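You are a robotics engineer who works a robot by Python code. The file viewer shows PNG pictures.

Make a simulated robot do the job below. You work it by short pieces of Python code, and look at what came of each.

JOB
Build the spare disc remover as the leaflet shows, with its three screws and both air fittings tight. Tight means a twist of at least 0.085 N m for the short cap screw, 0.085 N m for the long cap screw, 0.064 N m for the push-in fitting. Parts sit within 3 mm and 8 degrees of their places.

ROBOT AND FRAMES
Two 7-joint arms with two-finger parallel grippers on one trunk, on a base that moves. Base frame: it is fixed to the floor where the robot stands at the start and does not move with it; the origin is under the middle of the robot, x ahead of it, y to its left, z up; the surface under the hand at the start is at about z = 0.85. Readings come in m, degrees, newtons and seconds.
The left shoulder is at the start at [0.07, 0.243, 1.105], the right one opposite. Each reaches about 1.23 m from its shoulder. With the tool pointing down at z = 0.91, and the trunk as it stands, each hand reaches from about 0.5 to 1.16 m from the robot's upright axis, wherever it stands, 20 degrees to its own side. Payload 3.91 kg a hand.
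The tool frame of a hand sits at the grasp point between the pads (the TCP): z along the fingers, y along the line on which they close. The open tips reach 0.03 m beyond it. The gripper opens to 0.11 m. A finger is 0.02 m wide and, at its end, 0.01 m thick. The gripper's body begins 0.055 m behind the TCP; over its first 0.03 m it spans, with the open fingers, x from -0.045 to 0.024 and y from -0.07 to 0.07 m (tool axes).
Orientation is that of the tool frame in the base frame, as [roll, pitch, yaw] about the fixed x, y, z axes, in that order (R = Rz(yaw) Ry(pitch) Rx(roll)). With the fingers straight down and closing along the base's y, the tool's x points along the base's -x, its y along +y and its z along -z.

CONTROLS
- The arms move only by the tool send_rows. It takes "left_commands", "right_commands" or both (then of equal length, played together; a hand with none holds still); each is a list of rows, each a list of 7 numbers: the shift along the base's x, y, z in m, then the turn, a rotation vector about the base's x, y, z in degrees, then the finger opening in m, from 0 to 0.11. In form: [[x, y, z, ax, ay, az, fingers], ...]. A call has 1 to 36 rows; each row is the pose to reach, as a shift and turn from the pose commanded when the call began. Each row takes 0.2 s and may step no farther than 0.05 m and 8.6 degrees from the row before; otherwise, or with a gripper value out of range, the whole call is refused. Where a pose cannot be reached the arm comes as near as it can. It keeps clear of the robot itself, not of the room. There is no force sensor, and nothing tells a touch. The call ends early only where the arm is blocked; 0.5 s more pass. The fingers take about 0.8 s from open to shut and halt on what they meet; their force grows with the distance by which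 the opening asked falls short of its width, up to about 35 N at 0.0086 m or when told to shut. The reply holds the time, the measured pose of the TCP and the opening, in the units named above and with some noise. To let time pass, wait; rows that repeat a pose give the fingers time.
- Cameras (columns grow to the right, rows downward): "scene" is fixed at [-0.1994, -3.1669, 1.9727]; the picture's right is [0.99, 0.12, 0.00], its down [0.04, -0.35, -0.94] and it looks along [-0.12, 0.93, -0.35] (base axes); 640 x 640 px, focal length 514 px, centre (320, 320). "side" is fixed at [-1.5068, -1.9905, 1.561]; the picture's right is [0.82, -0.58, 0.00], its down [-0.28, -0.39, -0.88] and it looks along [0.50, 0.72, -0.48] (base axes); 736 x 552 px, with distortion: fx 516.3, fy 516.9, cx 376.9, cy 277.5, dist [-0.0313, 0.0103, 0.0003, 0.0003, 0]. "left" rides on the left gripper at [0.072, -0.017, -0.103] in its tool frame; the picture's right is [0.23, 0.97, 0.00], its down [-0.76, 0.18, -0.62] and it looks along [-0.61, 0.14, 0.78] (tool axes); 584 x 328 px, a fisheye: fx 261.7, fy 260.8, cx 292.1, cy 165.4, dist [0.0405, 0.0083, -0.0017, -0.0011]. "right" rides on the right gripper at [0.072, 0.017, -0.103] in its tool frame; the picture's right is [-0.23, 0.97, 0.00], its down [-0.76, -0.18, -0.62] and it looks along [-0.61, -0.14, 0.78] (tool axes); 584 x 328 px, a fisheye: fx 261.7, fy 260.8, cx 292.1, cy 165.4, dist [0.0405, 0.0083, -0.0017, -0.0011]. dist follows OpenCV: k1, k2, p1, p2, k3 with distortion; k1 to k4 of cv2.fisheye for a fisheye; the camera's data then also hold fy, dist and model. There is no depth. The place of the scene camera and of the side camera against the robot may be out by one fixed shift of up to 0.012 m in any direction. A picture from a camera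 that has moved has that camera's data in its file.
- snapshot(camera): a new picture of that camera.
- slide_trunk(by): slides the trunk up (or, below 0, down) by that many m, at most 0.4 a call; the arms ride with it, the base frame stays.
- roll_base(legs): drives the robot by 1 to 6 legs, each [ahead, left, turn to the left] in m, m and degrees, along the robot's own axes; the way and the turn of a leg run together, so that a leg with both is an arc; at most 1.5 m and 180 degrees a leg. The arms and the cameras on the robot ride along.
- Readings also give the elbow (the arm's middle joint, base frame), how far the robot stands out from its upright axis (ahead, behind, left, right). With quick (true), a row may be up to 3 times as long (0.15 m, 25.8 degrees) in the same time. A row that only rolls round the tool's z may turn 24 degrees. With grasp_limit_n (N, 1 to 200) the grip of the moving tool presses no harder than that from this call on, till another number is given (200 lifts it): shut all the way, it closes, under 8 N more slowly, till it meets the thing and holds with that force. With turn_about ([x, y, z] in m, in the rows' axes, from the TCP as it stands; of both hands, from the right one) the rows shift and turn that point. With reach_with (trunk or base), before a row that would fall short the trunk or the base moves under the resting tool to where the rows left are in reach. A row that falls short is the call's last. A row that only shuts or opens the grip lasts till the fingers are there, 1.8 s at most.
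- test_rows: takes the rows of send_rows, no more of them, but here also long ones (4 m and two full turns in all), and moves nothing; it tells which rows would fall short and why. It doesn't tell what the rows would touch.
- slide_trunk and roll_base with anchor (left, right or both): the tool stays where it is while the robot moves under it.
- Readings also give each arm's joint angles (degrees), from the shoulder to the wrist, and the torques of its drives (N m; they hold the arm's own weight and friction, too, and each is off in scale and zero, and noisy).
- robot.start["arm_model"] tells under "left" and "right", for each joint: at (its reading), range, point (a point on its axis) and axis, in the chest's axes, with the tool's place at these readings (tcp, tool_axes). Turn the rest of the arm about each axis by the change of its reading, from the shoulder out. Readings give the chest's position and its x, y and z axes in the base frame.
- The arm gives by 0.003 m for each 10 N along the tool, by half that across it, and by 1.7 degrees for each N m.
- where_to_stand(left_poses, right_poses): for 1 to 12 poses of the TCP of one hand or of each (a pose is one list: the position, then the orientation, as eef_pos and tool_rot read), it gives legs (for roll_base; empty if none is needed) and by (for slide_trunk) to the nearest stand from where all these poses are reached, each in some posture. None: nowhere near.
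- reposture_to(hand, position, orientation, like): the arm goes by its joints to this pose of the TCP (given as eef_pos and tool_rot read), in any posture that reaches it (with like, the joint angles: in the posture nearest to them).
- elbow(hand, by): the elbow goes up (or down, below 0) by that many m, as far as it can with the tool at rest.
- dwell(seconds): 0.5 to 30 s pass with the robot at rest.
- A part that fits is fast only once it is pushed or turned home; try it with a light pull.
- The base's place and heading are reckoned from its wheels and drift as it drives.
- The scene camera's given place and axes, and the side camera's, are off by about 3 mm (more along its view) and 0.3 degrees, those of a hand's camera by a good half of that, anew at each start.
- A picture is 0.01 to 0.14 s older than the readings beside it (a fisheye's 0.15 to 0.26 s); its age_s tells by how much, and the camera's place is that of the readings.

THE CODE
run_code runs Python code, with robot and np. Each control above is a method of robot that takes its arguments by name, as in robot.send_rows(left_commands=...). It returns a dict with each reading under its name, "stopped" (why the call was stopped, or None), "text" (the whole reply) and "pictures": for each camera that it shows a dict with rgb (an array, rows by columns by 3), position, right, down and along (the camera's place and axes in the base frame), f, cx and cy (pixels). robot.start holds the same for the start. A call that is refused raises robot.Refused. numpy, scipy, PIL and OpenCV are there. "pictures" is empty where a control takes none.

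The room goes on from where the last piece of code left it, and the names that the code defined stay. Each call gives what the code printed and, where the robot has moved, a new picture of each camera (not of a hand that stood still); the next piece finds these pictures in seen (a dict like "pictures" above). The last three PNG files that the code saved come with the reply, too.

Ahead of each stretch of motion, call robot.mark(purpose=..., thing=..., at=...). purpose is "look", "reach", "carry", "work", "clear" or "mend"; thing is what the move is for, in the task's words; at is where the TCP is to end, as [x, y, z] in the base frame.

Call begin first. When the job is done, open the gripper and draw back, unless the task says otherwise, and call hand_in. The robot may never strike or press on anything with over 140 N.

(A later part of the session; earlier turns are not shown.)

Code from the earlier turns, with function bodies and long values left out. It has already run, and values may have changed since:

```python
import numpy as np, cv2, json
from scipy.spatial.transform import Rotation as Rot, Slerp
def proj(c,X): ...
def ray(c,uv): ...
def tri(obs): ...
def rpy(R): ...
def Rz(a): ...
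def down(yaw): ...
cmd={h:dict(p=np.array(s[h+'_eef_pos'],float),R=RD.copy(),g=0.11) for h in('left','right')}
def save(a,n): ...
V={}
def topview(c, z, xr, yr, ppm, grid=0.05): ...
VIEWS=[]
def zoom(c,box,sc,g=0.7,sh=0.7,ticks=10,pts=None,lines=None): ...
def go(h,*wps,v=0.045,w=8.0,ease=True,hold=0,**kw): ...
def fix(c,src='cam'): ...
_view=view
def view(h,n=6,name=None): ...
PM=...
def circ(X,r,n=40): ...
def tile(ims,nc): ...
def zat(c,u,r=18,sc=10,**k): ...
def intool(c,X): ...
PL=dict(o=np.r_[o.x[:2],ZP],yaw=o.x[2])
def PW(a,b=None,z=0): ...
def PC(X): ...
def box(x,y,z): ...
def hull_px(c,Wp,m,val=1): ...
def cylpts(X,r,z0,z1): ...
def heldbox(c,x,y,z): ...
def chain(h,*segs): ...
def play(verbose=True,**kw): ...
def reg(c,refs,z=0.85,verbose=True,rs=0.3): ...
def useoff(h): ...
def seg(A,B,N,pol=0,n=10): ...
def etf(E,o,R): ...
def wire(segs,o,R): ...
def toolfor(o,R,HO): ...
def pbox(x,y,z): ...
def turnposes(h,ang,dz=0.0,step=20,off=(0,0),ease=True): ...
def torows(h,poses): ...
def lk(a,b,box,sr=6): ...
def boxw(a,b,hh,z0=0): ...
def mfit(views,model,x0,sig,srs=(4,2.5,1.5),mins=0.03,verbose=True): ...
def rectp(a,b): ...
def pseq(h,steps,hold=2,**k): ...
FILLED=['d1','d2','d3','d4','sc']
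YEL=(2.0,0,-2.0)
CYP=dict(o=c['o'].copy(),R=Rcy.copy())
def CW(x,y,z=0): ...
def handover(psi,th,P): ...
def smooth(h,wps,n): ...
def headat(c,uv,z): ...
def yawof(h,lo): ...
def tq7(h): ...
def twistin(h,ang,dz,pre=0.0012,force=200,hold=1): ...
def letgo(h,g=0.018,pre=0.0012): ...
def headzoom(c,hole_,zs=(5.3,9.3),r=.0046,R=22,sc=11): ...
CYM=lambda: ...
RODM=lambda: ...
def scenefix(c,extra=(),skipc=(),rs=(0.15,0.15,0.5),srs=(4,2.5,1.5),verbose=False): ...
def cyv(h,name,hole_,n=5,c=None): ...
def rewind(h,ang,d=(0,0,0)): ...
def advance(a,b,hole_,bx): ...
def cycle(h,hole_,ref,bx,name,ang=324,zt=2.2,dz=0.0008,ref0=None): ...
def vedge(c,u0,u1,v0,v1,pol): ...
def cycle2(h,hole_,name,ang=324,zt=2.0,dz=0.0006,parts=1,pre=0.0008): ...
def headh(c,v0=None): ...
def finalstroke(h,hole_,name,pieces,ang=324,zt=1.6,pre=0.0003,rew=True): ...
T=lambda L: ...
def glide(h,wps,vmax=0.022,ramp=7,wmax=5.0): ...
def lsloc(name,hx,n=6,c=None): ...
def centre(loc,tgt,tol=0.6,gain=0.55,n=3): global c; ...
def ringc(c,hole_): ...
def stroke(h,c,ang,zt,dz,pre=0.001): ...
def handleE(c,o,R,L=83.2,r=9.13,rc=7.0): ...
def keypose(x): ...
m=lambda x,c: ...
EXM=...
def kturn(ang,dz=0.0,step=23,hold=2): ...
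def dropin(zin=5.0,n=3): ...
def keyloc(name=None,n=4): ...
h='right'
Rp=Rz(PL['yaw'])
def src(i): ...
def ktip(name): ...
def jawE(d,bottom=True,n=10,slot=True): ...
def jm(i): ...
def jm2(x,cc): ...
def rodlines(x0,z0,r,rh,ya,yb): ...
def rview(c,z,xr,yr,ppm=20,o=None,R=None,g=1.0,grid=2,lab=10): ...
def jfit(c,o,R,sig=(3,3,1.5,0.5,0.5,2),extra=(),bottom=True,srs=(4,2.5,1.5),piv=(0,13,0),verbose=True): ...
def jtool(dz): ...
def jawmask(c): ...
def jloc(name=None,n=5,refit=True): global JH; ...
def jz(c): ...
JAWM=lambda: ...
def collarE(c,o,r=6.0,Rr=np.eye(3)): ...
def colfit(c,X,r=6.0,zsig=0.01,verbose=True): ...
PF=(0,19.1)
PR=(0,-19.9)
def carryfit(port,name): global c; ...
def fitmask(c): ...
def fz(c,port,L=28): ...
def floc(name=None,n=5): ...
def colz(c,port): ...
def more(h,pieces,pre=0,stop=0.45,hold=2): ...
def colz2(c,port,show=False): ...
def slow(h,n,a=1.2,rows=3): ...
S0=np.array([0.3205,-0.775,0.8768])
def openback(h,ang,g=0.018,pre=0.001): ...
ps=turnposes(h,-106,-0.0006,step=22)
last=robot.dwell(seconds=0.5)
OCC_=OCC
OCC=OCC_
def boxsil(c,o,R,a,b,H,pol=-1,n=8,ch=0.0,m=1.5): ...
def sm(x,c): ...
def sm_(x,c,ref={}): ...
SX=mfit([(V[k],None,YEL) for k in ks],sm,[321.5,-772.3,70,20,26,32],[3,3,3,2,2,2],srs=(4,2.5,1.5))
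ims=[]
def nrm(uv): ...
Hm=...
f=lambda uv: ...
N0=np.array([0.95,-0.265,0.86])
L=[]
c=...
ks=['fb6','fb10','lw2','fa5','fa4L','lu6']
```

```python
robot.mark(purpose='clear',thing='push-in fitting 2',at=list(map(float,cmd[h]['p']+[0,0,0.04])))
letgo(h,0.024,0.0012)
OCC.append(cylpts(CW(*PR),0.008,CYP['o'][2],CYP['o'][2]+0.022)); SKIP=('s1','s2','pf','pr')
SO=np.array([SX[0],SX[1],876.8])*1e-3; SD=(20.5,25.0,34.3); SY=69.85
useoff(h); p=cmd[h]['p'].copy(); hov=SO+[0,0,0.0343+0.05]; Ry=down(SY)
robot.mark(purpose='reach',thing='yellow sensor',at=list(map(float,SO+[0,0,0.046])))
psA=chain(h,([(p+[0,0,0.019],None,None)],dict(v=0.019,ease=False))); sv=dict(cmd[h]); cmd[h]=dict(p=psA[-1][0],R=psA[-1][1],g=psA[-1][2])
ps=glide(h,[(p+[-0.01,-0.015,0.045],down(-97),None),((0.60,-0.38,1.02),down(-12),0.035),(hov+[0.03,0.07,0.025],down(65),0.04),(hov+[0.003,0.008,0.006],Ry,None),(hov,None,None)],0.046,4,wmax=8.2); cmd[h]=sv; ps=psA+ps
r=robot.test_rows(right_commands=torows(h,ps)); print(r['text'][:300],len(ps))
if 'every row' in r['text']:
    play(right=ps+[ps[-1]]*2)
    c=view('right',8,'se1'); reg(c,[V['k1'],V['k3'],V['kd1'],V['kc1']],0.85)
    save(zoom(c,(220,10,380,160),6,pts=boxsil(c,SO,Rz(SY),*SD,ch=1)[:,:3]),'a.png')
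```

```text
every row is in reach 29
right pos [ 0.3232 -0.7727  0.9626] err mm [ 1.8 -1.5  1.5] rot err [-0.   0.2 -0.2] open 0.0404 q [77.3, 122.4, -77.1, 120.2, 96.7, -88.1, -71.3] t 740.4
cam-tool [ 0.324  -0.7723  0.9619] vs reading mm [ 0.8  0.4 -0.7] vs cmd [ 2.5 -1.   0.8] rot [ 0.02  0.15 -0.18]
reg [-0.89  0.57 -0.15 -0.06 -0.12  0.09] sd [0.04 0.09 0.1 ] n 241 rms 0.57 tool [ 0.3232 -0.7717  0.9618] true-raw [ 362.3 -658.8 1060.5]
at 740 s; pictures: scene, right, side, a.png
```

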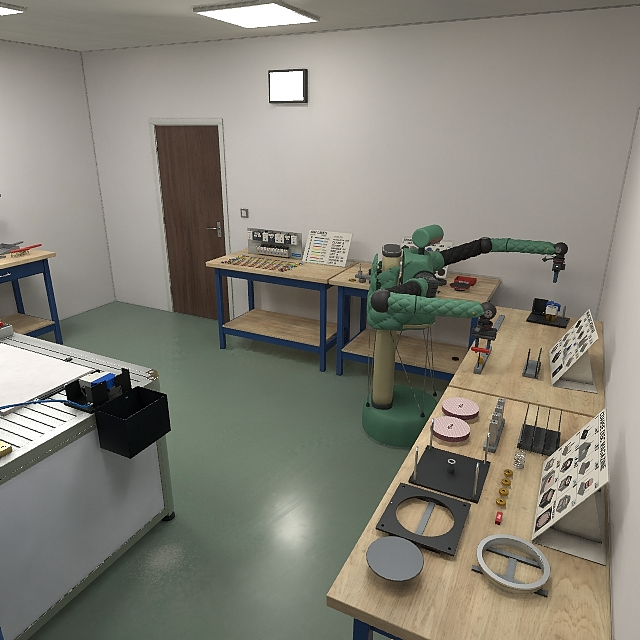

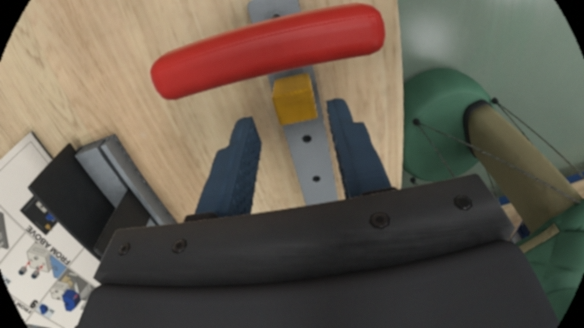

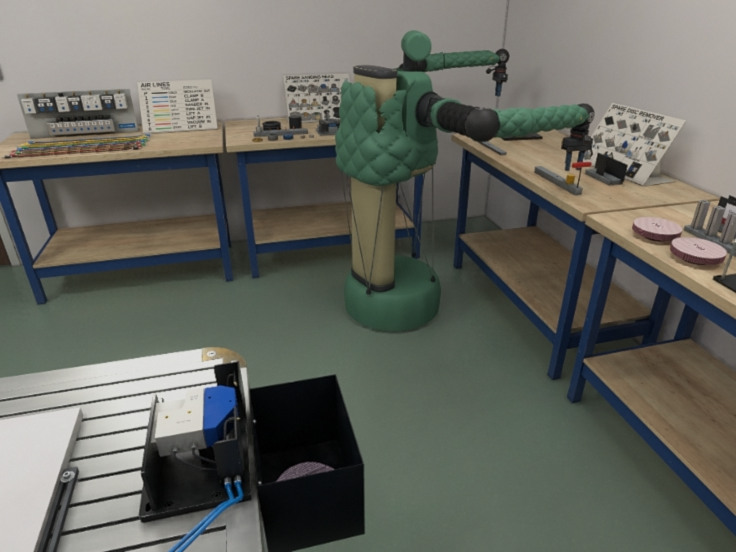

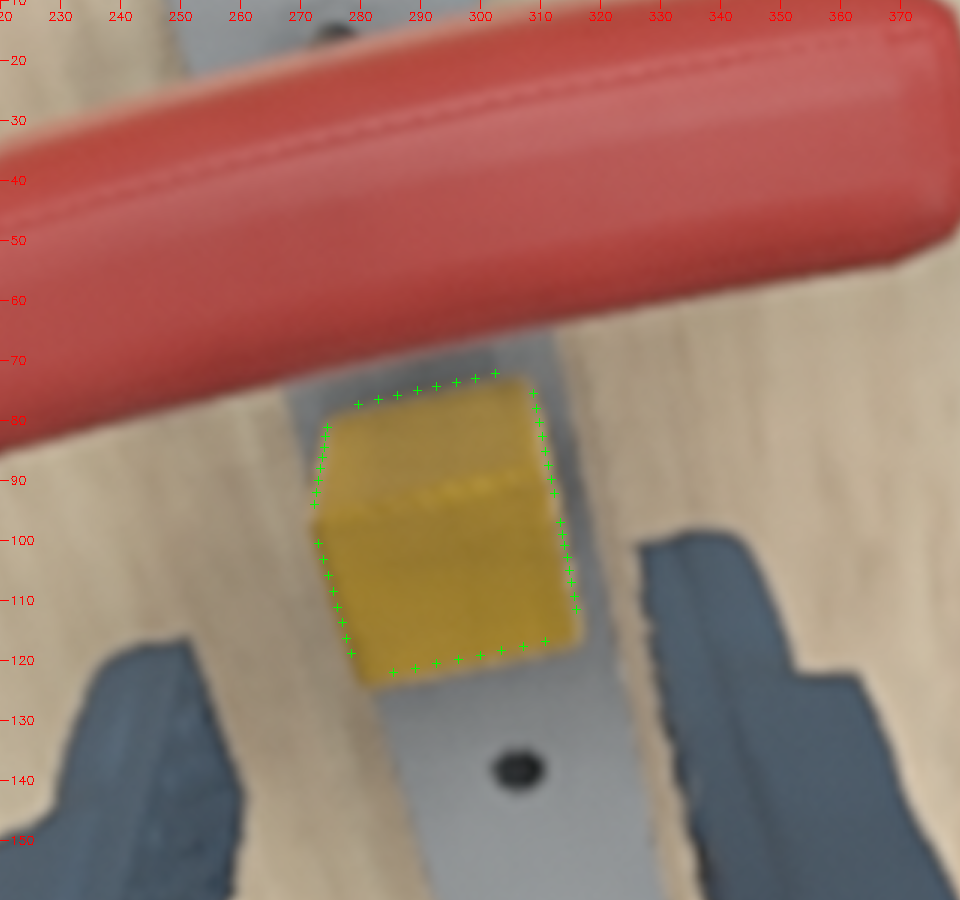

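```python
c=V['se1']
x=mfit([(c,None,YEL)],sm,[*SX[:2],SY,*SD],[2,2,2,.5,.5,.3],srs=(4,2,1.5)); SX1=x
SO=np.array([x[0],x[1],876.8])*1e-3; SY=x[2]; g=SO+[0,0,0.0343+0.012]
ps=smooth(h,[(g+[0,0,0.028],down(SY),0.038),(g,None,0.036)],6); play(right=ps+[ps[-1]]*2)
c=view('right',5,'se2'); reg(c,[V['se1'],V['k3'],V['kc2']],0.85)
print('sensor in tool',intool(c,SO+[0,0,0.0343])*1e3, 'yaw diff',np.degrees(Rot.from_matrix(c['M']@down(SY).T).as_rotvec()))
save(zoom(c,(220,30,380,180),6,pts=boxsil(c,SO,Rz(SY),*x[3:],ch=1)[:,:3]),'a.png')
```

```text
mfit [ 321.9  -770.22   69.95   21.06   25.37   34.3 ] 
  sd [0.07 0.09 0.46 0.19 0.12 0.27] n [48] med 0.11 out 0
right pos [ 0.3204 -0.7716  0.924 ] err mm [-1.5 -1.4  0.9] rot err [0.2 0.2 0. ] open 0.0363 q [76.2, 122.5, -81.0, 120.7, 95.0, -83.8, -71.5] t 742.1
cam-tool [ 0.3207 -0.7705  0.9239] vs reading mm [ 0.3  1.1 -0.1] vs cmd [-1.2 -0.3  0.8] rot [0.19 0.26 0.03]
reg [-0.09  2.68  0.15 -0.07 -0.02  0.11] sd [0.12 0.3  0.21] n 45 rms 0.54 tool [ 0.3206 -0.7679  0.924 ] true-raw [ 359.2 -656.  1060.7]
sensor in tool [ 1.7437 -2.1041 12.9018] yaw diff [0.117  0.2404 0.1445]
at 742 s; pictures: scene, right, side, a.png
```

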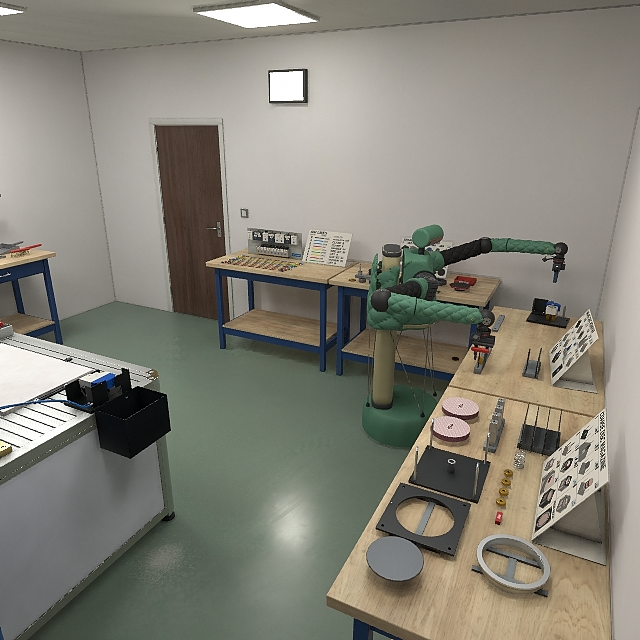

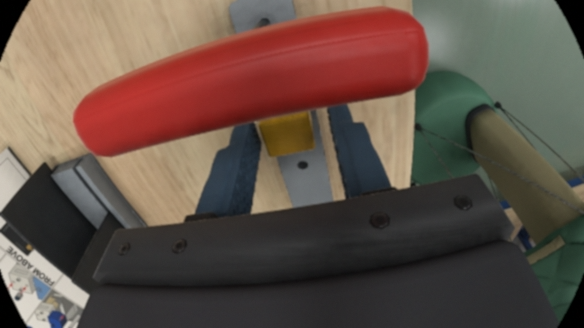

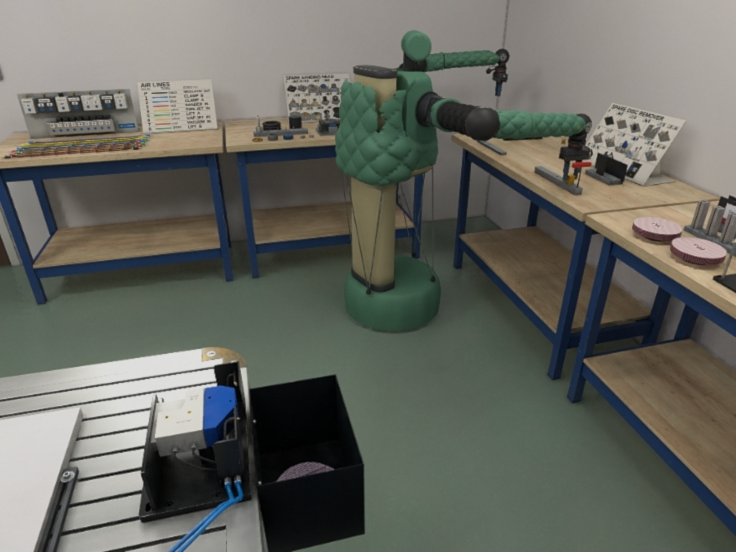

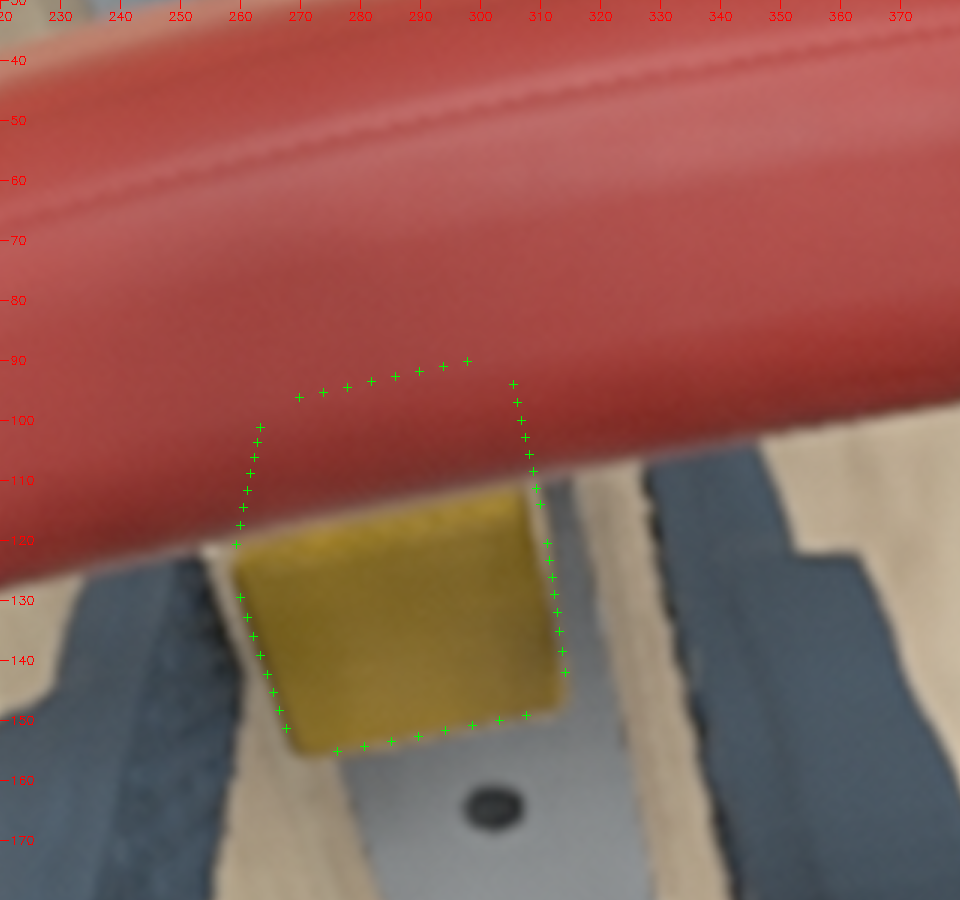

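```python
e=intool(c,SO+[0,0,0.0343])
go(h,(cmd[h]['p']+c['M']@(e*[0.55,0.7,0]),None,0.032),ease=False,hold=1,verbose=False)
go(h,(None,None,0.01),hold=1,grasp_limit_n=200)
c=view('right',5,'se3'); reg(c,[V['se1'],V['se2']],0.85)
SH=(intool(c,SO),c['M'].T@Rz(SY)); print('sensor base in tool',SH[0]*1e3,np.round(SH[1],3))
SH=(SH[0]*[1,0,1],SH[1])
ST=PW('sq',0); RS=Rz(PL['yaw']+90)
tp,M=toolfor(ST+[0,0,0.019],RS,SH); print(tp,rpy(M)); M=down(PL['yaw']+90); tp=ST+[0,0,0.019]-M@SH[0]+Rp@[0.0005,0.0005,0]
if 0.022<last['right_opening']<0.027:
    useoff(h); p=cmd[h]['p'].copy()
    robot.mark(purpose='carry',thing='yellow sensor',at=list(map(float,tp-[0,0,0.019])))
    psA=smooth(h,[(p+[0,0,0.02],None,None)],5); play(right=psA,verbose=False); p=cmd[h]['p'].copy()
    ps=glide(h,[(p+[0.004,0.010,0.03],None,None),(p+[0.05,0.09,0.065],None,None),(tp+Rp@[-0.01,-0.07,0.055],M,None),(tp+[0,0,0.03],None,None),(tp,None,None)],0.035,6,wmax=7)
    r=robot.test_rows(right_commands=torows(h,ps[::2])); print(r['text'][:200],len(ps))
    if 'every row' in r['text']:
        play(right=ps+[ps[-1]]*max(0,min(2,36-len(ps))))
        def semask(c): return [heldbox(c,(-.012,.013),(-.014,.014),(.011,.050))]
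        c=fix(_view(h,8,'se4')); scenefix(c,semask(c)+EXM,SKIP,verbose=True)
        o,R=c['p']+c['M']@SH[0],c['M']@SH[1]; print(PC(o))
        save(zoom(c,(230,50,360,170),8,pts=boxsil(c,o,R,*SX1[3:],ch=1)[:,:3],lines=[np.array([PW(18+a,-72+b,0) for a,b in rectp(10,10)*2])]),'a.png')
```

```text
right pos [ 0.3229 -0.7726  0.9249] err mm [-0.1 -1.   1.8] rot err [ 0.1  0.1 -0.1] open 0.0248 q [76.1, 122.4, -81.0, 120.5, 94.9, -83.6, -71.5] t 743.5
cam-tool [ 0.3234 -0.7722  0.9246] vs reading mm [ 0.5  0.4 -0.3] vs cmd [ 0.5 -0.6  1.5] rot [0.14 0.01 0.02]
reg [-1.44  2.54 -0.83 -0.11  0.04  0.03] sd [0.1  0.26 0.15] n 48 rms 0.52 tool [ 0.3219 -0.7699  0.9237] true-raw [ 359.4 -656.5 1060.4]
sensor base in tool [ 0.3304 -0.1842 46.8658] [[-1.    -0.001 -0.   ]
 [-0.001  1.     0.001]
 [ 0.     0.001 -1.   ]]
[ 0.7856 -0.0005  0.9299] [ 179.9499    0.0071 -114.7454]
every row is in reach 34
right pos [ 0.7856 -0.0007  0.9288] err mm [-0.7 -0.5 -1.1] rot err [-0.   0.1  0.1] open 0.0248 q [85.6, 26.7, -80.9, 97.3, 86.3, -97.5, 4.6] t 752.9
fit [-0.11  0.88  1.05  0.03  0.06  0.28] sd [0.37 0.43 0.29] n [89, 14] med 0.21 out 14
[ 16.6105 -71.1055  18.8262]
at 753 s; pictures: scene, right, side, a.png
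```

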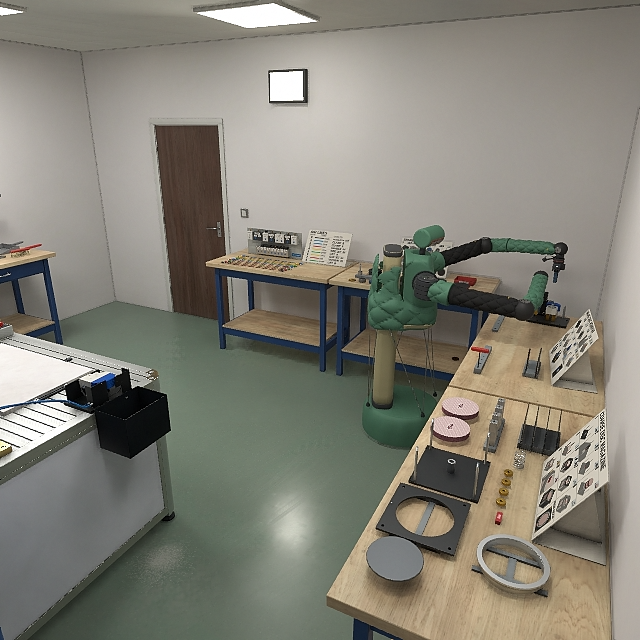

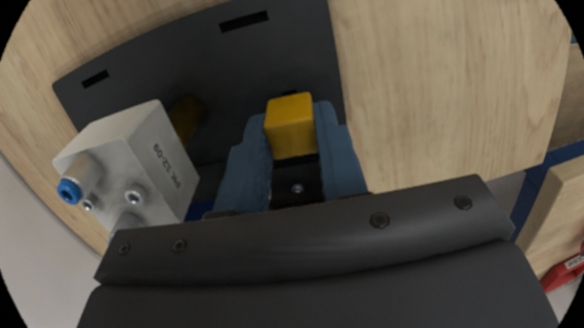

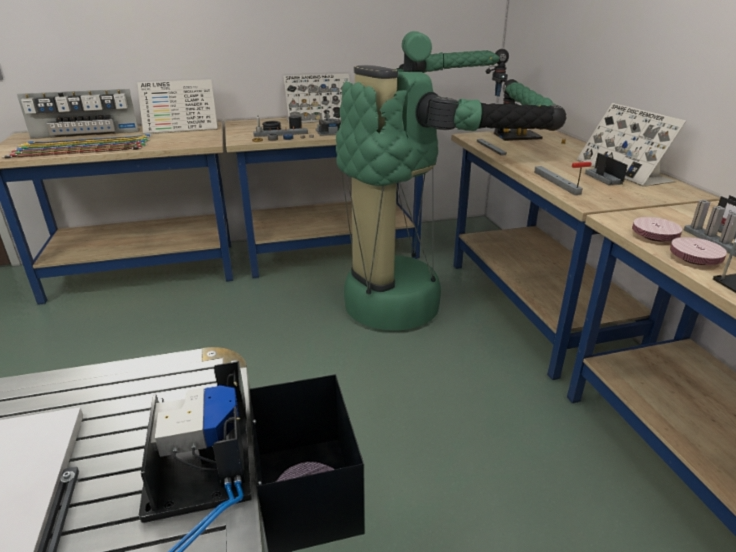

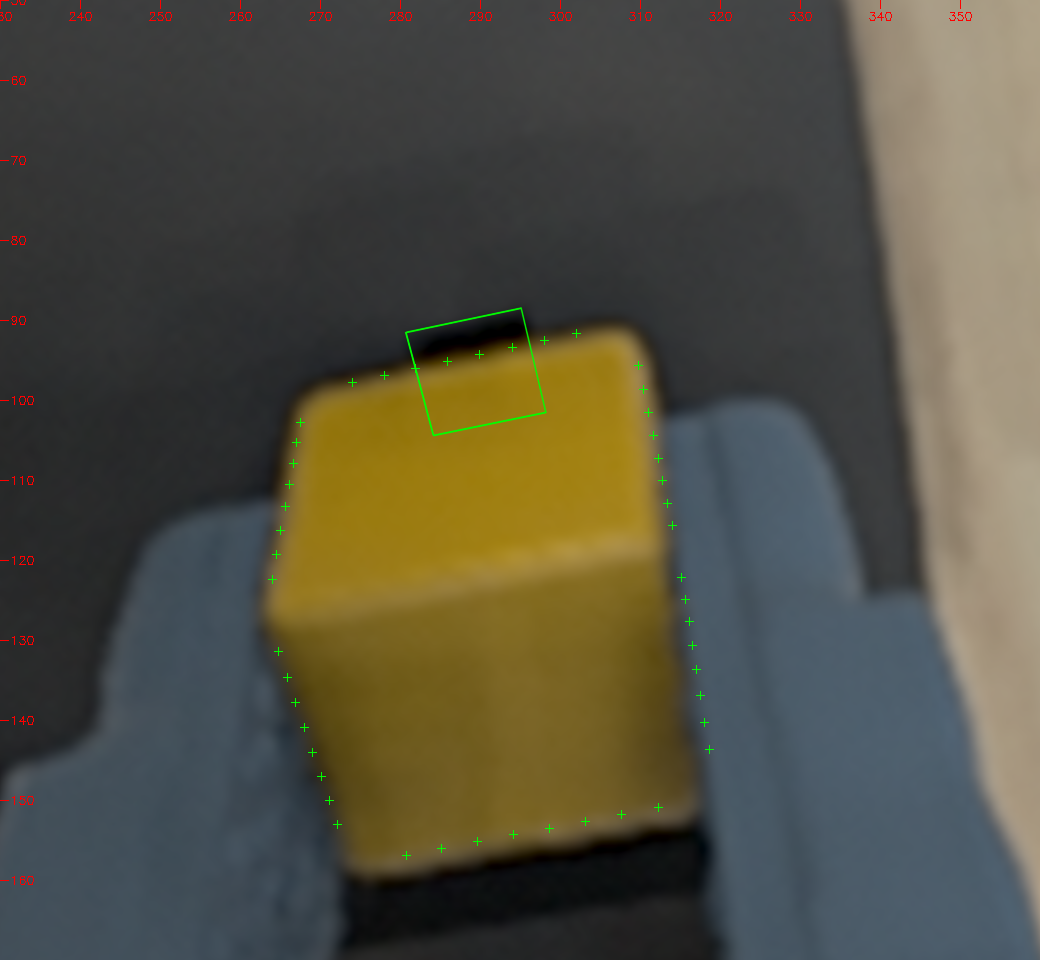

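```python
def sefit(c,sig=(1,.5,1,.3,1,.5,.3),verbose=True):
    o0,R0=c['p']+c['M']@SH[0],c['M']@SH[1]
    def pose(x):
        Q=R0@Rot.from_rotvec(np.radians(x[3:6])).as_matrix(); pv=np.array([0,0,0.026]); return o0+R0@(x[:3]*1e-3+pv)-Q@pv,Q
    def m(x,cc):
        o,R=pose(x); return boxsil(cc,o-R[:,2]*x[6]*1e-3,R,21.0+2*x[6],25.0+2*x[6],34.3+2*x[6],ch=1)
    x=mfit([(c,np.zeros((328,584),np.uint8),YEL)],m,np.zeros(7),sig,srs=(4,2,1.5),verbose=verbose); return pose(x)
o,R=sefit(c); print(intool(c,o)*1e3,np.round(c['M'].T@R,3),PC(o))
save(tile([zoom(V[k],(255,85,325,170),8,lines=[wire(boxw(21,25,34.3),V[k]['p']+V[k]['M']@SH[0],V[k]['M']@SH[1])]) for k in('se3','se4')],2),'a.png')
```

```text
mfit [ 0.38  0.05  0.25 -0.3   0.13 -0.12  0.24] 
  sd [0.47 0.13 0.82 0.23 0.54 0.39 0.1 ] n [42] med 0.26 out 4
[ 0.0067 -0.0904 46.6146] [[-1.    -0.003 -0.002]
 [-0.003  1.     0.006]
 [ 0.002  0.006 -1.   ]] [ 16.6989 -70.7806  19.0766]
at 753 s; pictures: a.png
```

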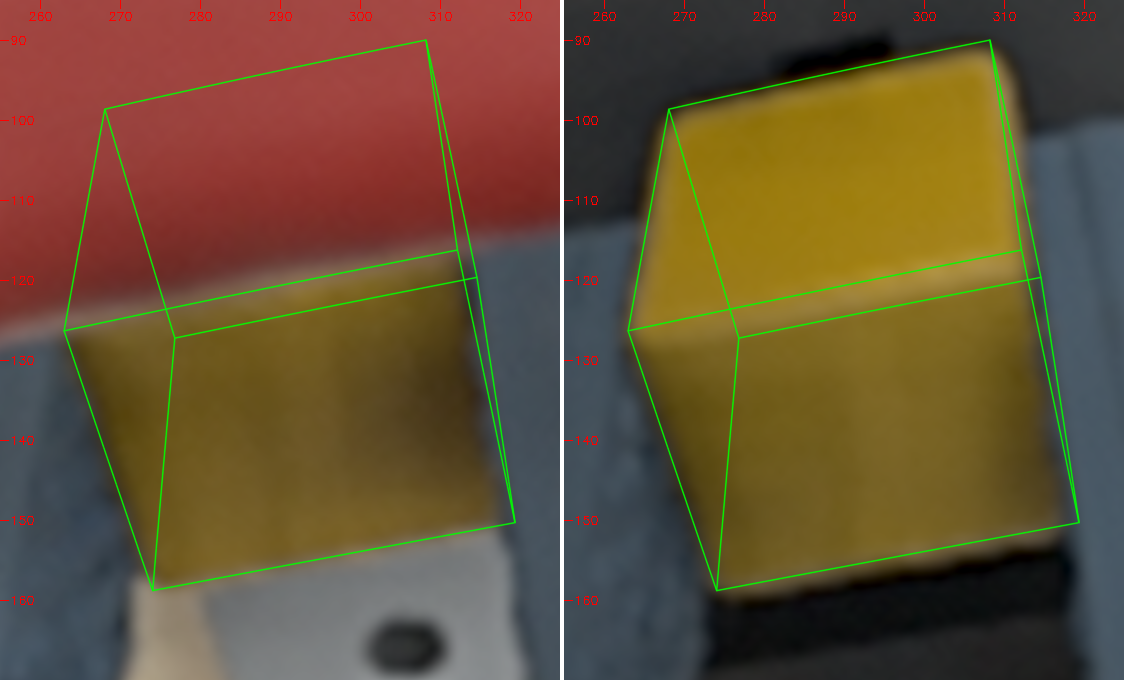

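```python
SH=(np.array([0.0001,-0.0001,0.0467]),SH[1]); SREF=V['se4']
def sloc(name=None,n=5):
    c=fix(_view(h,n,name)); scenefix(c,semask(c)+EXM,SKIP,verbose=True); t=PC(c['p']+c['M']@SH[0]); rv=np.degrees(Rot.from_matrix(Rp.T@c['M']@SH[1]@Rz(-90)).as_rotvec())
    print('  base',np.round(t,2),'rot',np.round(rv,2),'px',np.round(lk(SREF,c,(268,118,312,150))[0],2),'tq1',last['right_joint torques'][0]); return c,t
tg=np.array([17.85,-72.0]); t=PC(c['p']+c['M']@SH[0])
pseq(h,[(((tg[0]-t[0])*.6,(tg[1]-t[1])*.6,12.5-t[2]),3)],verbose=False)
t,ok=centre(sloc,tg,0.5,0.55,2); print(ok)
if np.hypot(*(tg-t[:2]))<0.8:
    pseq(h,[(((tg[0]-t[0])*.4,(tg[1]-t[1])*.4,4.0-t[2]),2)],verbose=False); c,t=sloc('se5')
save(zoom(c,(230,50,360,170),6,lines=[np.array([PW(18+a,-72+b,0) for a,b in rectp(10,10)*2])]),'a.png')
```

```text
fit [ 0.11 -0.94  1.    0.06  0.09  0.33] sd [0.37 0.42 0.29] n [88, 14] med 0.22 out 21
  base [ 17.4  -71.91  13.15] rot [-0.12 -0.    0.36] px [-0.07  0.17] tq1 55.15
True
fit [-0.21  0.86 -0.49  0.04  0.08  0.25] sd [0.34 0.4  0.26] n [66, 12] med 0.19 out 0
  base [ 18.35 -72.2    4.41] rot [-0.12  0.14  0.35] px [-0.05  0.35] tq1 53.52
at 756 s; pictures: scene, right, side, a.png
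```

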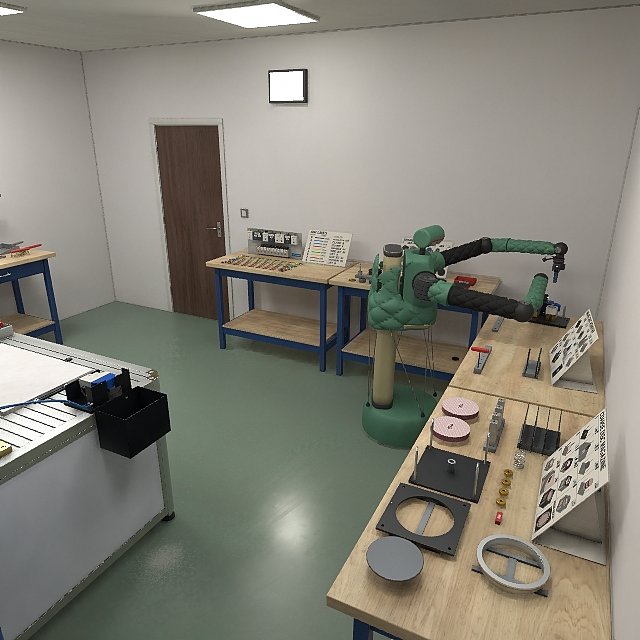

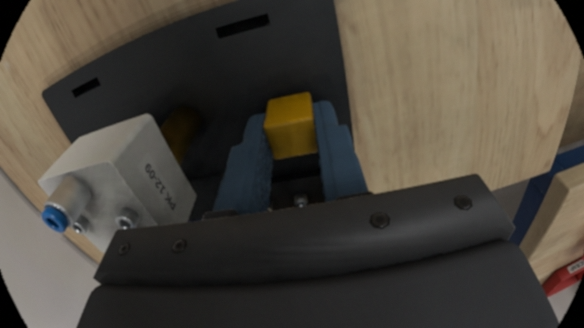

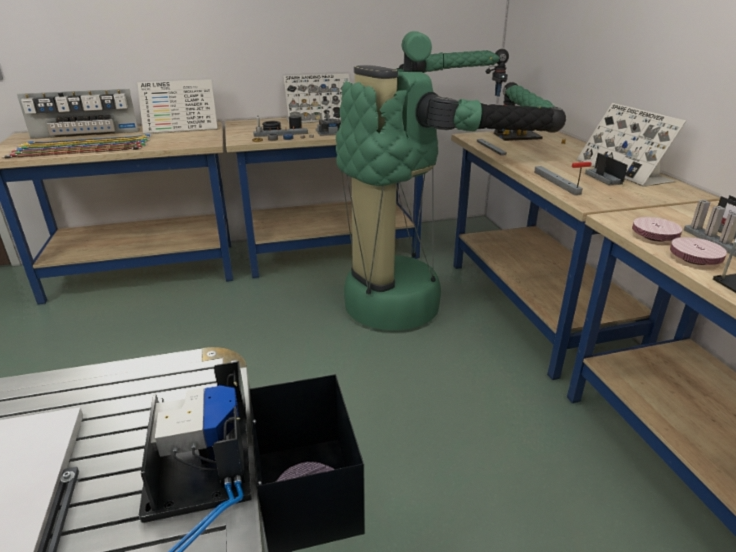

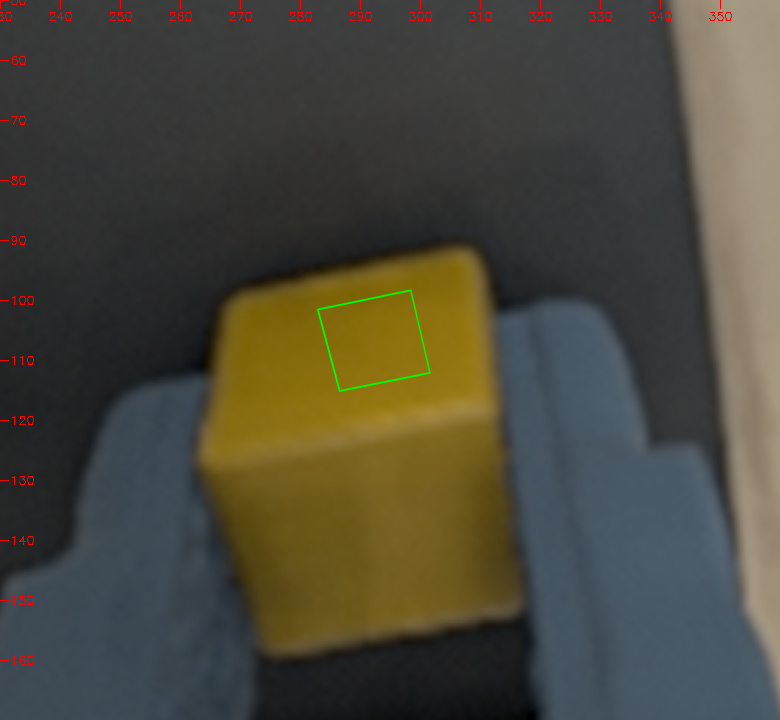

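```python
robot.mark(purpose='work',thing='yellow sensor (press home)',at=list(map(float,cmd[h]['p']-[0,0,0.0044])))
pseq(h,[((0,0,-9.5),2)],verbose=False); c,t=sloc('se6')
o,R=sefit(c); print(PC(o))
```

```text
fit [0.65 0.14 0.82 0.06 0.11 0.33] sd [0.36 0.4  0.31] n [66, 11] med 0.19 out 3
  base [ 18.   -71.92  -0.07] rot [-0.07 -0.02  0.33] px [-0.22  0.43] tq1 45.27
mfit [ 0.28 -0.1   0.1  -0.25  0.18 -0.31  0.1 ] 
  sd [0.47 0.14 0.82 0.24 0.54 0.38 0.1 ] n [44] med 0.26 out 6
[ 18.2086 -71.7221   0.0339]
at 757 s; pictures: scene, right, side
```

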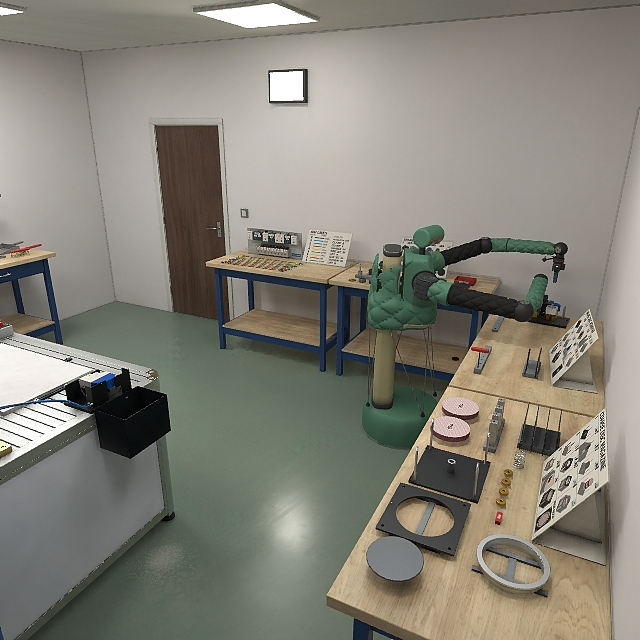

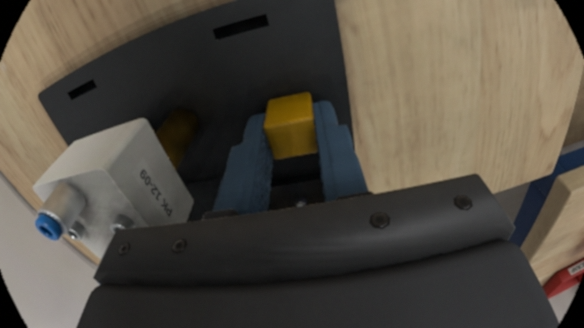

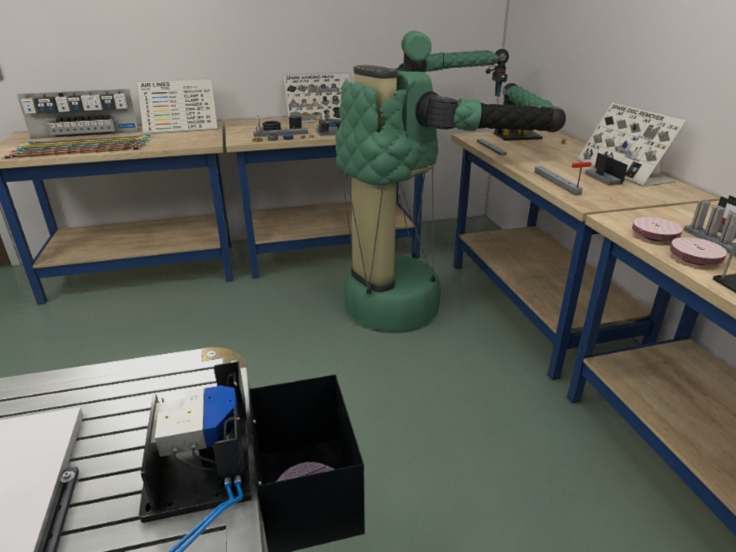

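```python
ks=['fb6','lw2','fa5','bk2','bk1','fa14']
ims=[topview(V[k],0.8485+0.022,(0.92,1.0),(-0.305,-0.225),5000,0.02) for k in ks]
save(tile(ims,3),'a.png')
PT=PW(170,2,72); L=[]
for i,c in enumerate(VIEWS):
    if 'raw' not in c: continue
    u=proj(c,PT)[0]; d=np.linalg.norm(c['position']-PT)
    if 15<u[0]<570 and 14<u[1]<165 and (PT-c['position'])@c['along']>0.02 and c['name']: L.append((round(d,3),c['name'],np.round(u).tolist(),np.round(PC(c['position'])).tolist()))
L.sort(); print(L[:24])
ims=[]
for d,k,u,_ in L[:24:2]:
    r=int(0.014/d*262)+3; ims.append(zat(V[k],u,r,150/r)); cv2.putText(ims[-1],k,(200,290),0,0.7,(255,0,0),2)
save(tile(ims,4),'b.png')
```

```text
[(np.float64(0.192), 'fa12', [420.0, 115.0], [53.0, -16.0, 224.0]), (np.float64(0.196), 'j5', [218.0, 161.0], [92.0, -98.0, 222.0]), (np.float64(0.201), 'j4', [220.0, 156.0], [92.0, -98.0, 228.0]), (np.float64(0.204), 'lv5a', [456.0, 118.0], [34.0, -29.0, 221.0]), (np.float64(0.204), 'lv6a', [455.0, 117.0], [34.0, -29.0, 221.0]), (np.float64(0.205), 'lv7a', [457.0, 118.0], [34.0, -30.0, 222.0]), (np.float64(0.206), 'lv2', [455.0, 117.0], [34.0, -29.0, 223.0]), (np.float64(0.206), 'lv4a', [455.0, 115.0], [35.0, -31.0, 224.0]), (np.float64(0.246), 'lu4', [188.0, 161.0], [111.0, -152.0, 255.0]), (np.float64(0.251), 'ss_now', [135.0, 129.0], [13.0, -71.0, 254.0]), (np.float64(0.253), 'k15', [446.0, 124.0], [14.0, 72.0, 258.0]), (np.float64(0.272), 'kc6', [195.0, 54.0], [194.0, -105.0, 321.0]), (np.float64(0.278), 'lu3', [198.0, 138.0], [109.0, -153.0, 295.0]), (np.float64(0.284), 'lu2', [201.0, 134.0], [110.0, -153.0, 302.0]), (np.float64(0.291), 'lu1', [202.0, 130.0], [108.0, -153.0, 310.0]), (np.float64(0.349), 'Lpark2', [96.0, 129.0], [-6.0, 200.0, 300.0]), (np.float64(0.351), 'fa4L', [94.0, 130.0], [-7.0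, 203.0, 299.0]), (np.float64(0.351), 'fa8L', [93.0, 130.0], [-7.0, 204.0, 298.0]), (np.float64(0.351), 'kc6L', [95.0, 129.0], [-7.0, 202.0, 300.0]), (np.float64(0.364), 'ov1', [273.0, 151.0], [-41.0, -13.0, 369.0]), (np.float64(0.395), 'cy7L', [87.0, 148.0], [-47.0, 234.0, 308.0]), (np.float64(0.395), 'ov1L', [87.0, 148.0], [-46.0, 233.0, 309.0]), (np.float64(0.396), 'bl4L', [88.0, 147.0], [-46.0, 232.0, 310.0]), (np.float64(0.601), 'f7r', [177.0, 115.0], [-65.0, -551.0, 86.0])]
at 757 s; pictures: a.png, b.png
```

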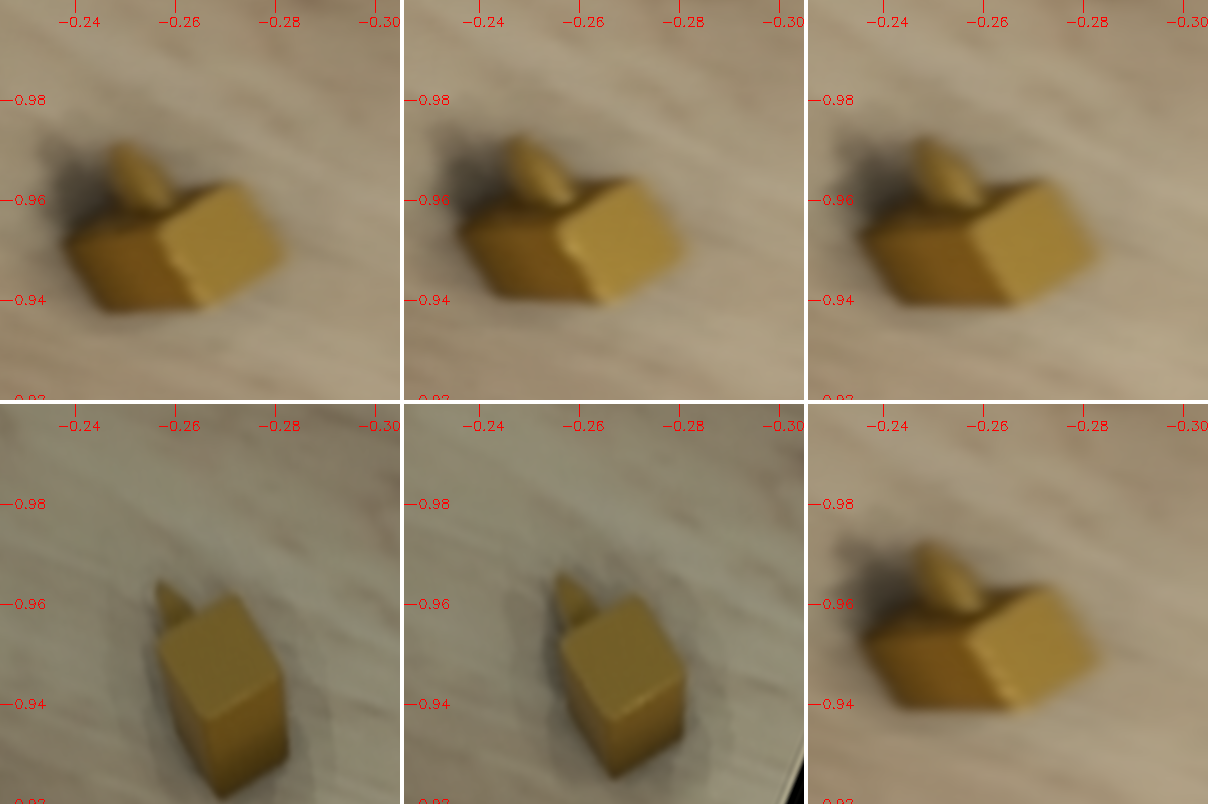

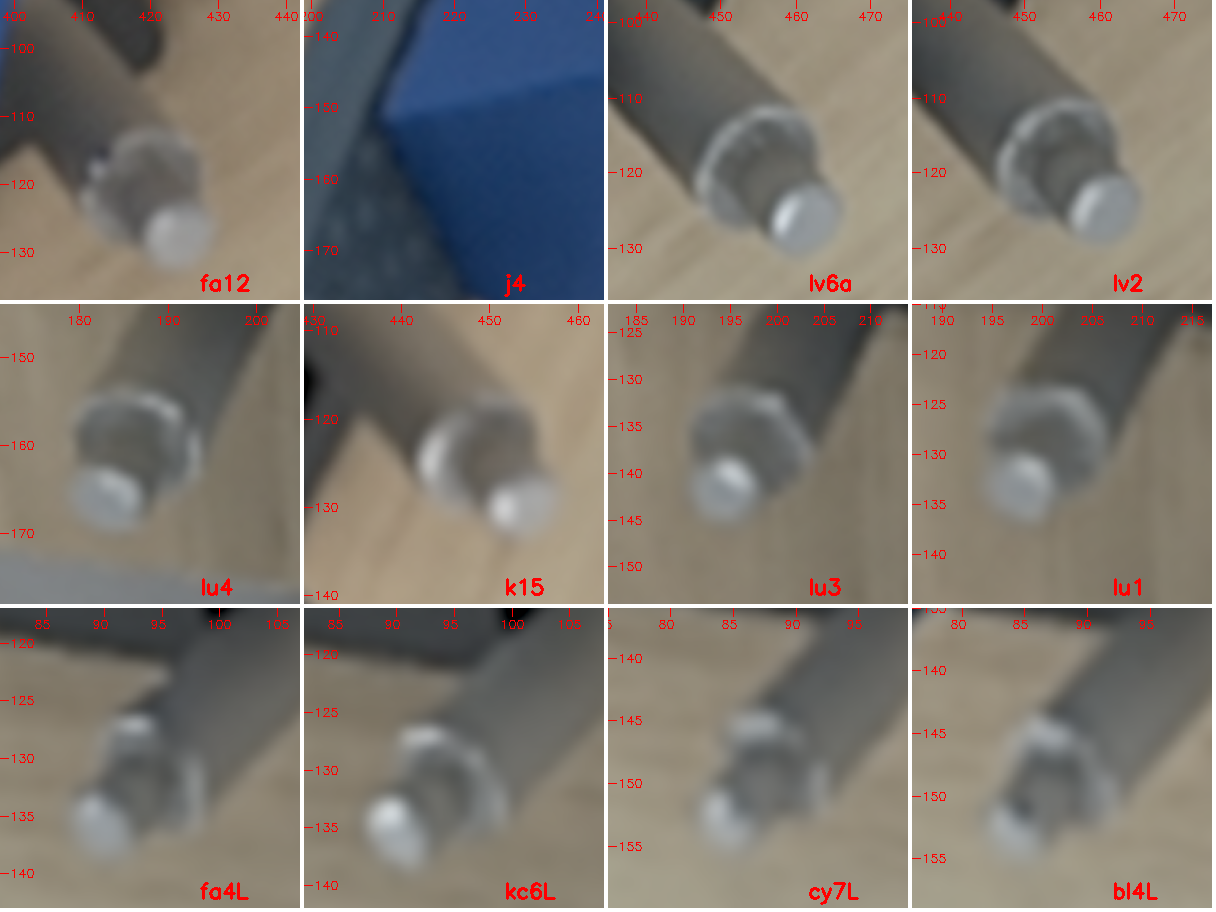

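```python
obs={'lv6a':(461.5,126.3),'lv2':(460.6,124.8),'lu4':(183,165.7),'k15':(453.8,129.8),'lu3':(194.5,141.8),'lu1':(197.8,133.5),'fa12':(424.2,127.8)}
X,e=tri([(V[k],u) for k,u in obs.items()]); print(PC(X),e)
obs2={'lv6a':(455.3,119.3),'lv2':(454.4,118),'lu4':(186.5,161),'k15':(448.8,124.2),'lu3':(197.3,137.3),'lu1':(200.5,128.8)}
X2,e=tri([(V[k],u) for k,u in obs2.items()]); print(PC(X2),e)
for k in ('fb6','fb7','fb11','fa6','fa10','fa13','fa11','fa14','fb10'):
    print(k,np.round(proj(V[k],X)[0],1))
ims=[zat(V[k],X,16,9,lines=[[circ(X,.004)],[circ(X2,.007)]]) for k in ('fa6','fa10','fa13','fa11','lv6a','lu4','k15','fa12')]
save(tile(ims,4),'b.png')
def nm(x,c):
    o=np.array([x[0],x[1],848.5])*1e-3; R=Rz(x[2]); return boxsil(c,o,R,x[3],x[4],x[5],ch=0.7,n=6)
def conemask(c,o,R,H=24): 
    m=np.zeros((328,584),np.uint8); hull_px(c,o+box((0.008,0.029),(-.005,.005),(H*.5e-3-.005,H*.5e-3+.007))@R.T,m); return m
x0=[950.5,-268.5,32,18,18,23]
NX=mfit([(V[k],conemask(V[k],np.array([.9505,-.2685,.8485]),Rz(32)),YEL) for k in ks],nm,x0,[3,3,4,2,2,3],srs=(3,2,1.5))
save(tile([zat(V[k],np.array([.9505,-.2685,.86]),22,9,pts=nm(NX,V[k])[:,:3]) for k in ks],3),'a.png')
```

```text
[172.2322   1.0389  80.8352] [array([-0.1,  0.2]), array([-0. ,  0.8]), array([-0.4,  0.3]), array([-1.4,  1.2]), array([-0.7,  0.1]), array([-0.4, -0.3]), array([ 1.4, -3.2])]
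[171.8902   1.8122  71.1813] [array([ 0.3, -0.5]), array([ 0.5, -0.1]), array([-0.3, -0.7]), array([-1.3,  0.4]), array([-0.4,  0.2]), array([-0.2,  0.5])]
fb6 [237.6 -99.7]
fb7 [421.5 -56.9]
fb11 [419.3 -56.6]
fa6 [409.1  12.8]
fa10 [410.8  14.7]
fa13 [198.4 177. ]
fa11 [199.5 179.5]
fa14 [294.4 -46.5]
fb10 [238.4 -96. ]
mfit [ 950.51 -268.69   34.15   17.17   18.37   23.92] 
  sd [0.09 0.07 0.95 0.19 0.16 0.14] n [26, 29, 24, 30, 30, 22] med 0.36 out 43
at 757 s; pictures: b.png, a.png
```

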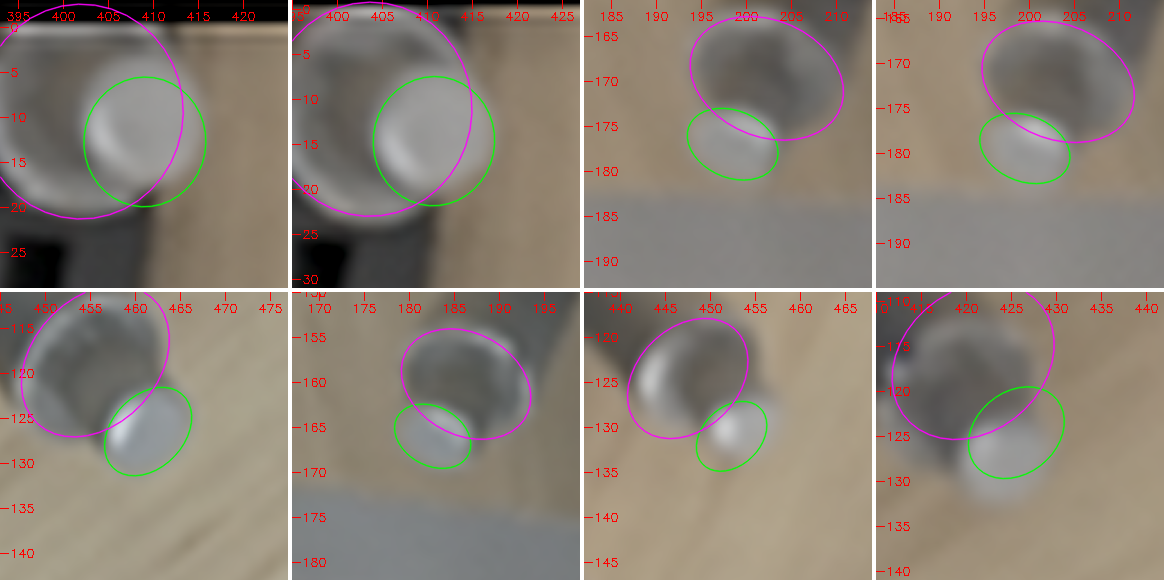

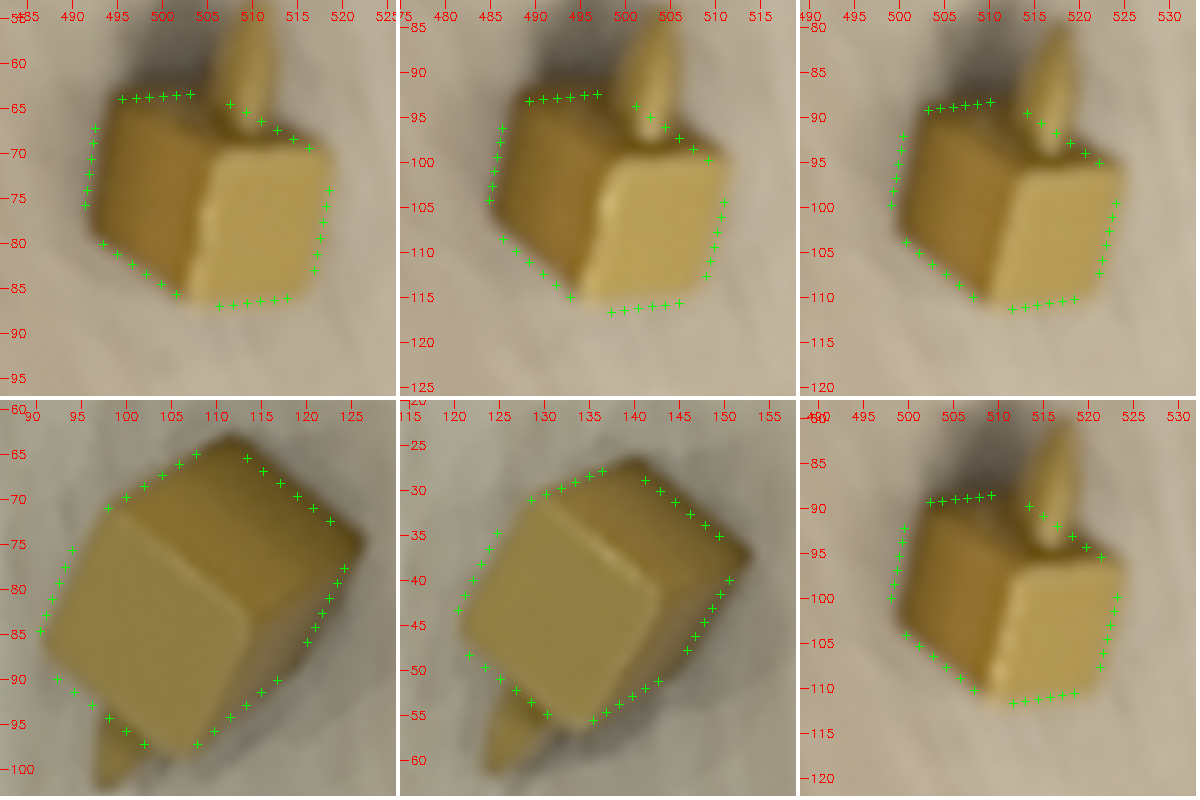

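```python
robot.mark(purpose='clear',thing='yellow sensor',at=list(map(float,cmd[h]['p']+[0,0,0.04])))
go(h,(cmd[h]['p']+[0,0,0.004],None,None),ease=False,verbose=False); go(h,(None,None,0.036),hold=1,verbose=False)
SENM=lambda: pbox((4.5,31.5),(-83.5,-60.5),(0,35.5)); OCC.append(SENM()); FILLED=set(FILLED)|{'sq'}
NO=np.array([NX[0],NX[1],848.5])*1e-3; NY=33.0; hov=NO+[0,0,0.024+0.046]
useoff(h); p=cmd[h]['p'].copy()
robot.mark(purpose='reach',thing='brass nozzle',at=list(map(float,NO+[0,0,0.036])))
psA=chain(h,([(p+[0,0,0.022],None,None)],dict(v=0.012,ease=False))); sv=dict(cmd[h]); cmd[h]=dict(p=psA[-1][0],R=psA[-1][1],g=psA[-1][2])
ps=glide(h,[(PW(18,-85,88),None,None),(PW(35,-165,100),down(58),None),(hov+[-0.03,0.01,0.022],down(NY+3),0.034),(hov,down(NY),0.032)],0.042,3,wmax=8); cmd[h]=sv; ps=psA+ps
print([np.round(PC(q[0])).tolist() for q in ps[:9]])
r=robot.test_rows(right_commands=torows(h,ps)); print(r['text'][:300],len(ps))
if 'every row' in r['text']:
    play(right=ps+[ps[-1]]*2)
    c=view('right',8,'nz1'); reg(c,[V['bk2'],V['bk1'],V['fb6']],0.8485)
    save(zoom(c,(250,70,340,160),10,pts=nm(NX,c)[:,:3]),'a.png')
```

```text
[[19.0, -72.0, 56.0], [19.0, -72.0, 67.0], [19.0, -73.0, 69.0], [19.0, -87.0, 83.0], [26.0, -122.0, 93.0], [37.0, -160.0, 99.0], [71.0, -179.0, 96.0], [110.0, -195.0, 92.0], [149.0, -210.0, 88.0]]
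every row is in reach 14
right pos [ 0.9506 -0.2703  0.9172] err mm [ 0.1 -1.6 -1.3] rot err [ 0.1  0.1 -0.1] open 0.0319 q [84.6, 37.3, -78.9, 75.4, 83.5, -95.8, 4.4] t 762.3
cam-tool [ 0.9506 -0.2687  0.918 ] vs reading mm [0.  1.6 0.8] vs cmd [ 0.1 -0.  -0.5] rot [ 0.18 -0.01 -0.09]
reg [ 1.88  1.65 -1.37 -0.92  0.26  0.53] sd [0.29 0.29 0.17] n 94 rms 5.09 tool [ 0.9518 -0.2681  0.9159] true-raw [ 361.8 -657.7 1057.2]
at 762 s; pictures: scene, right, side, a.png
```

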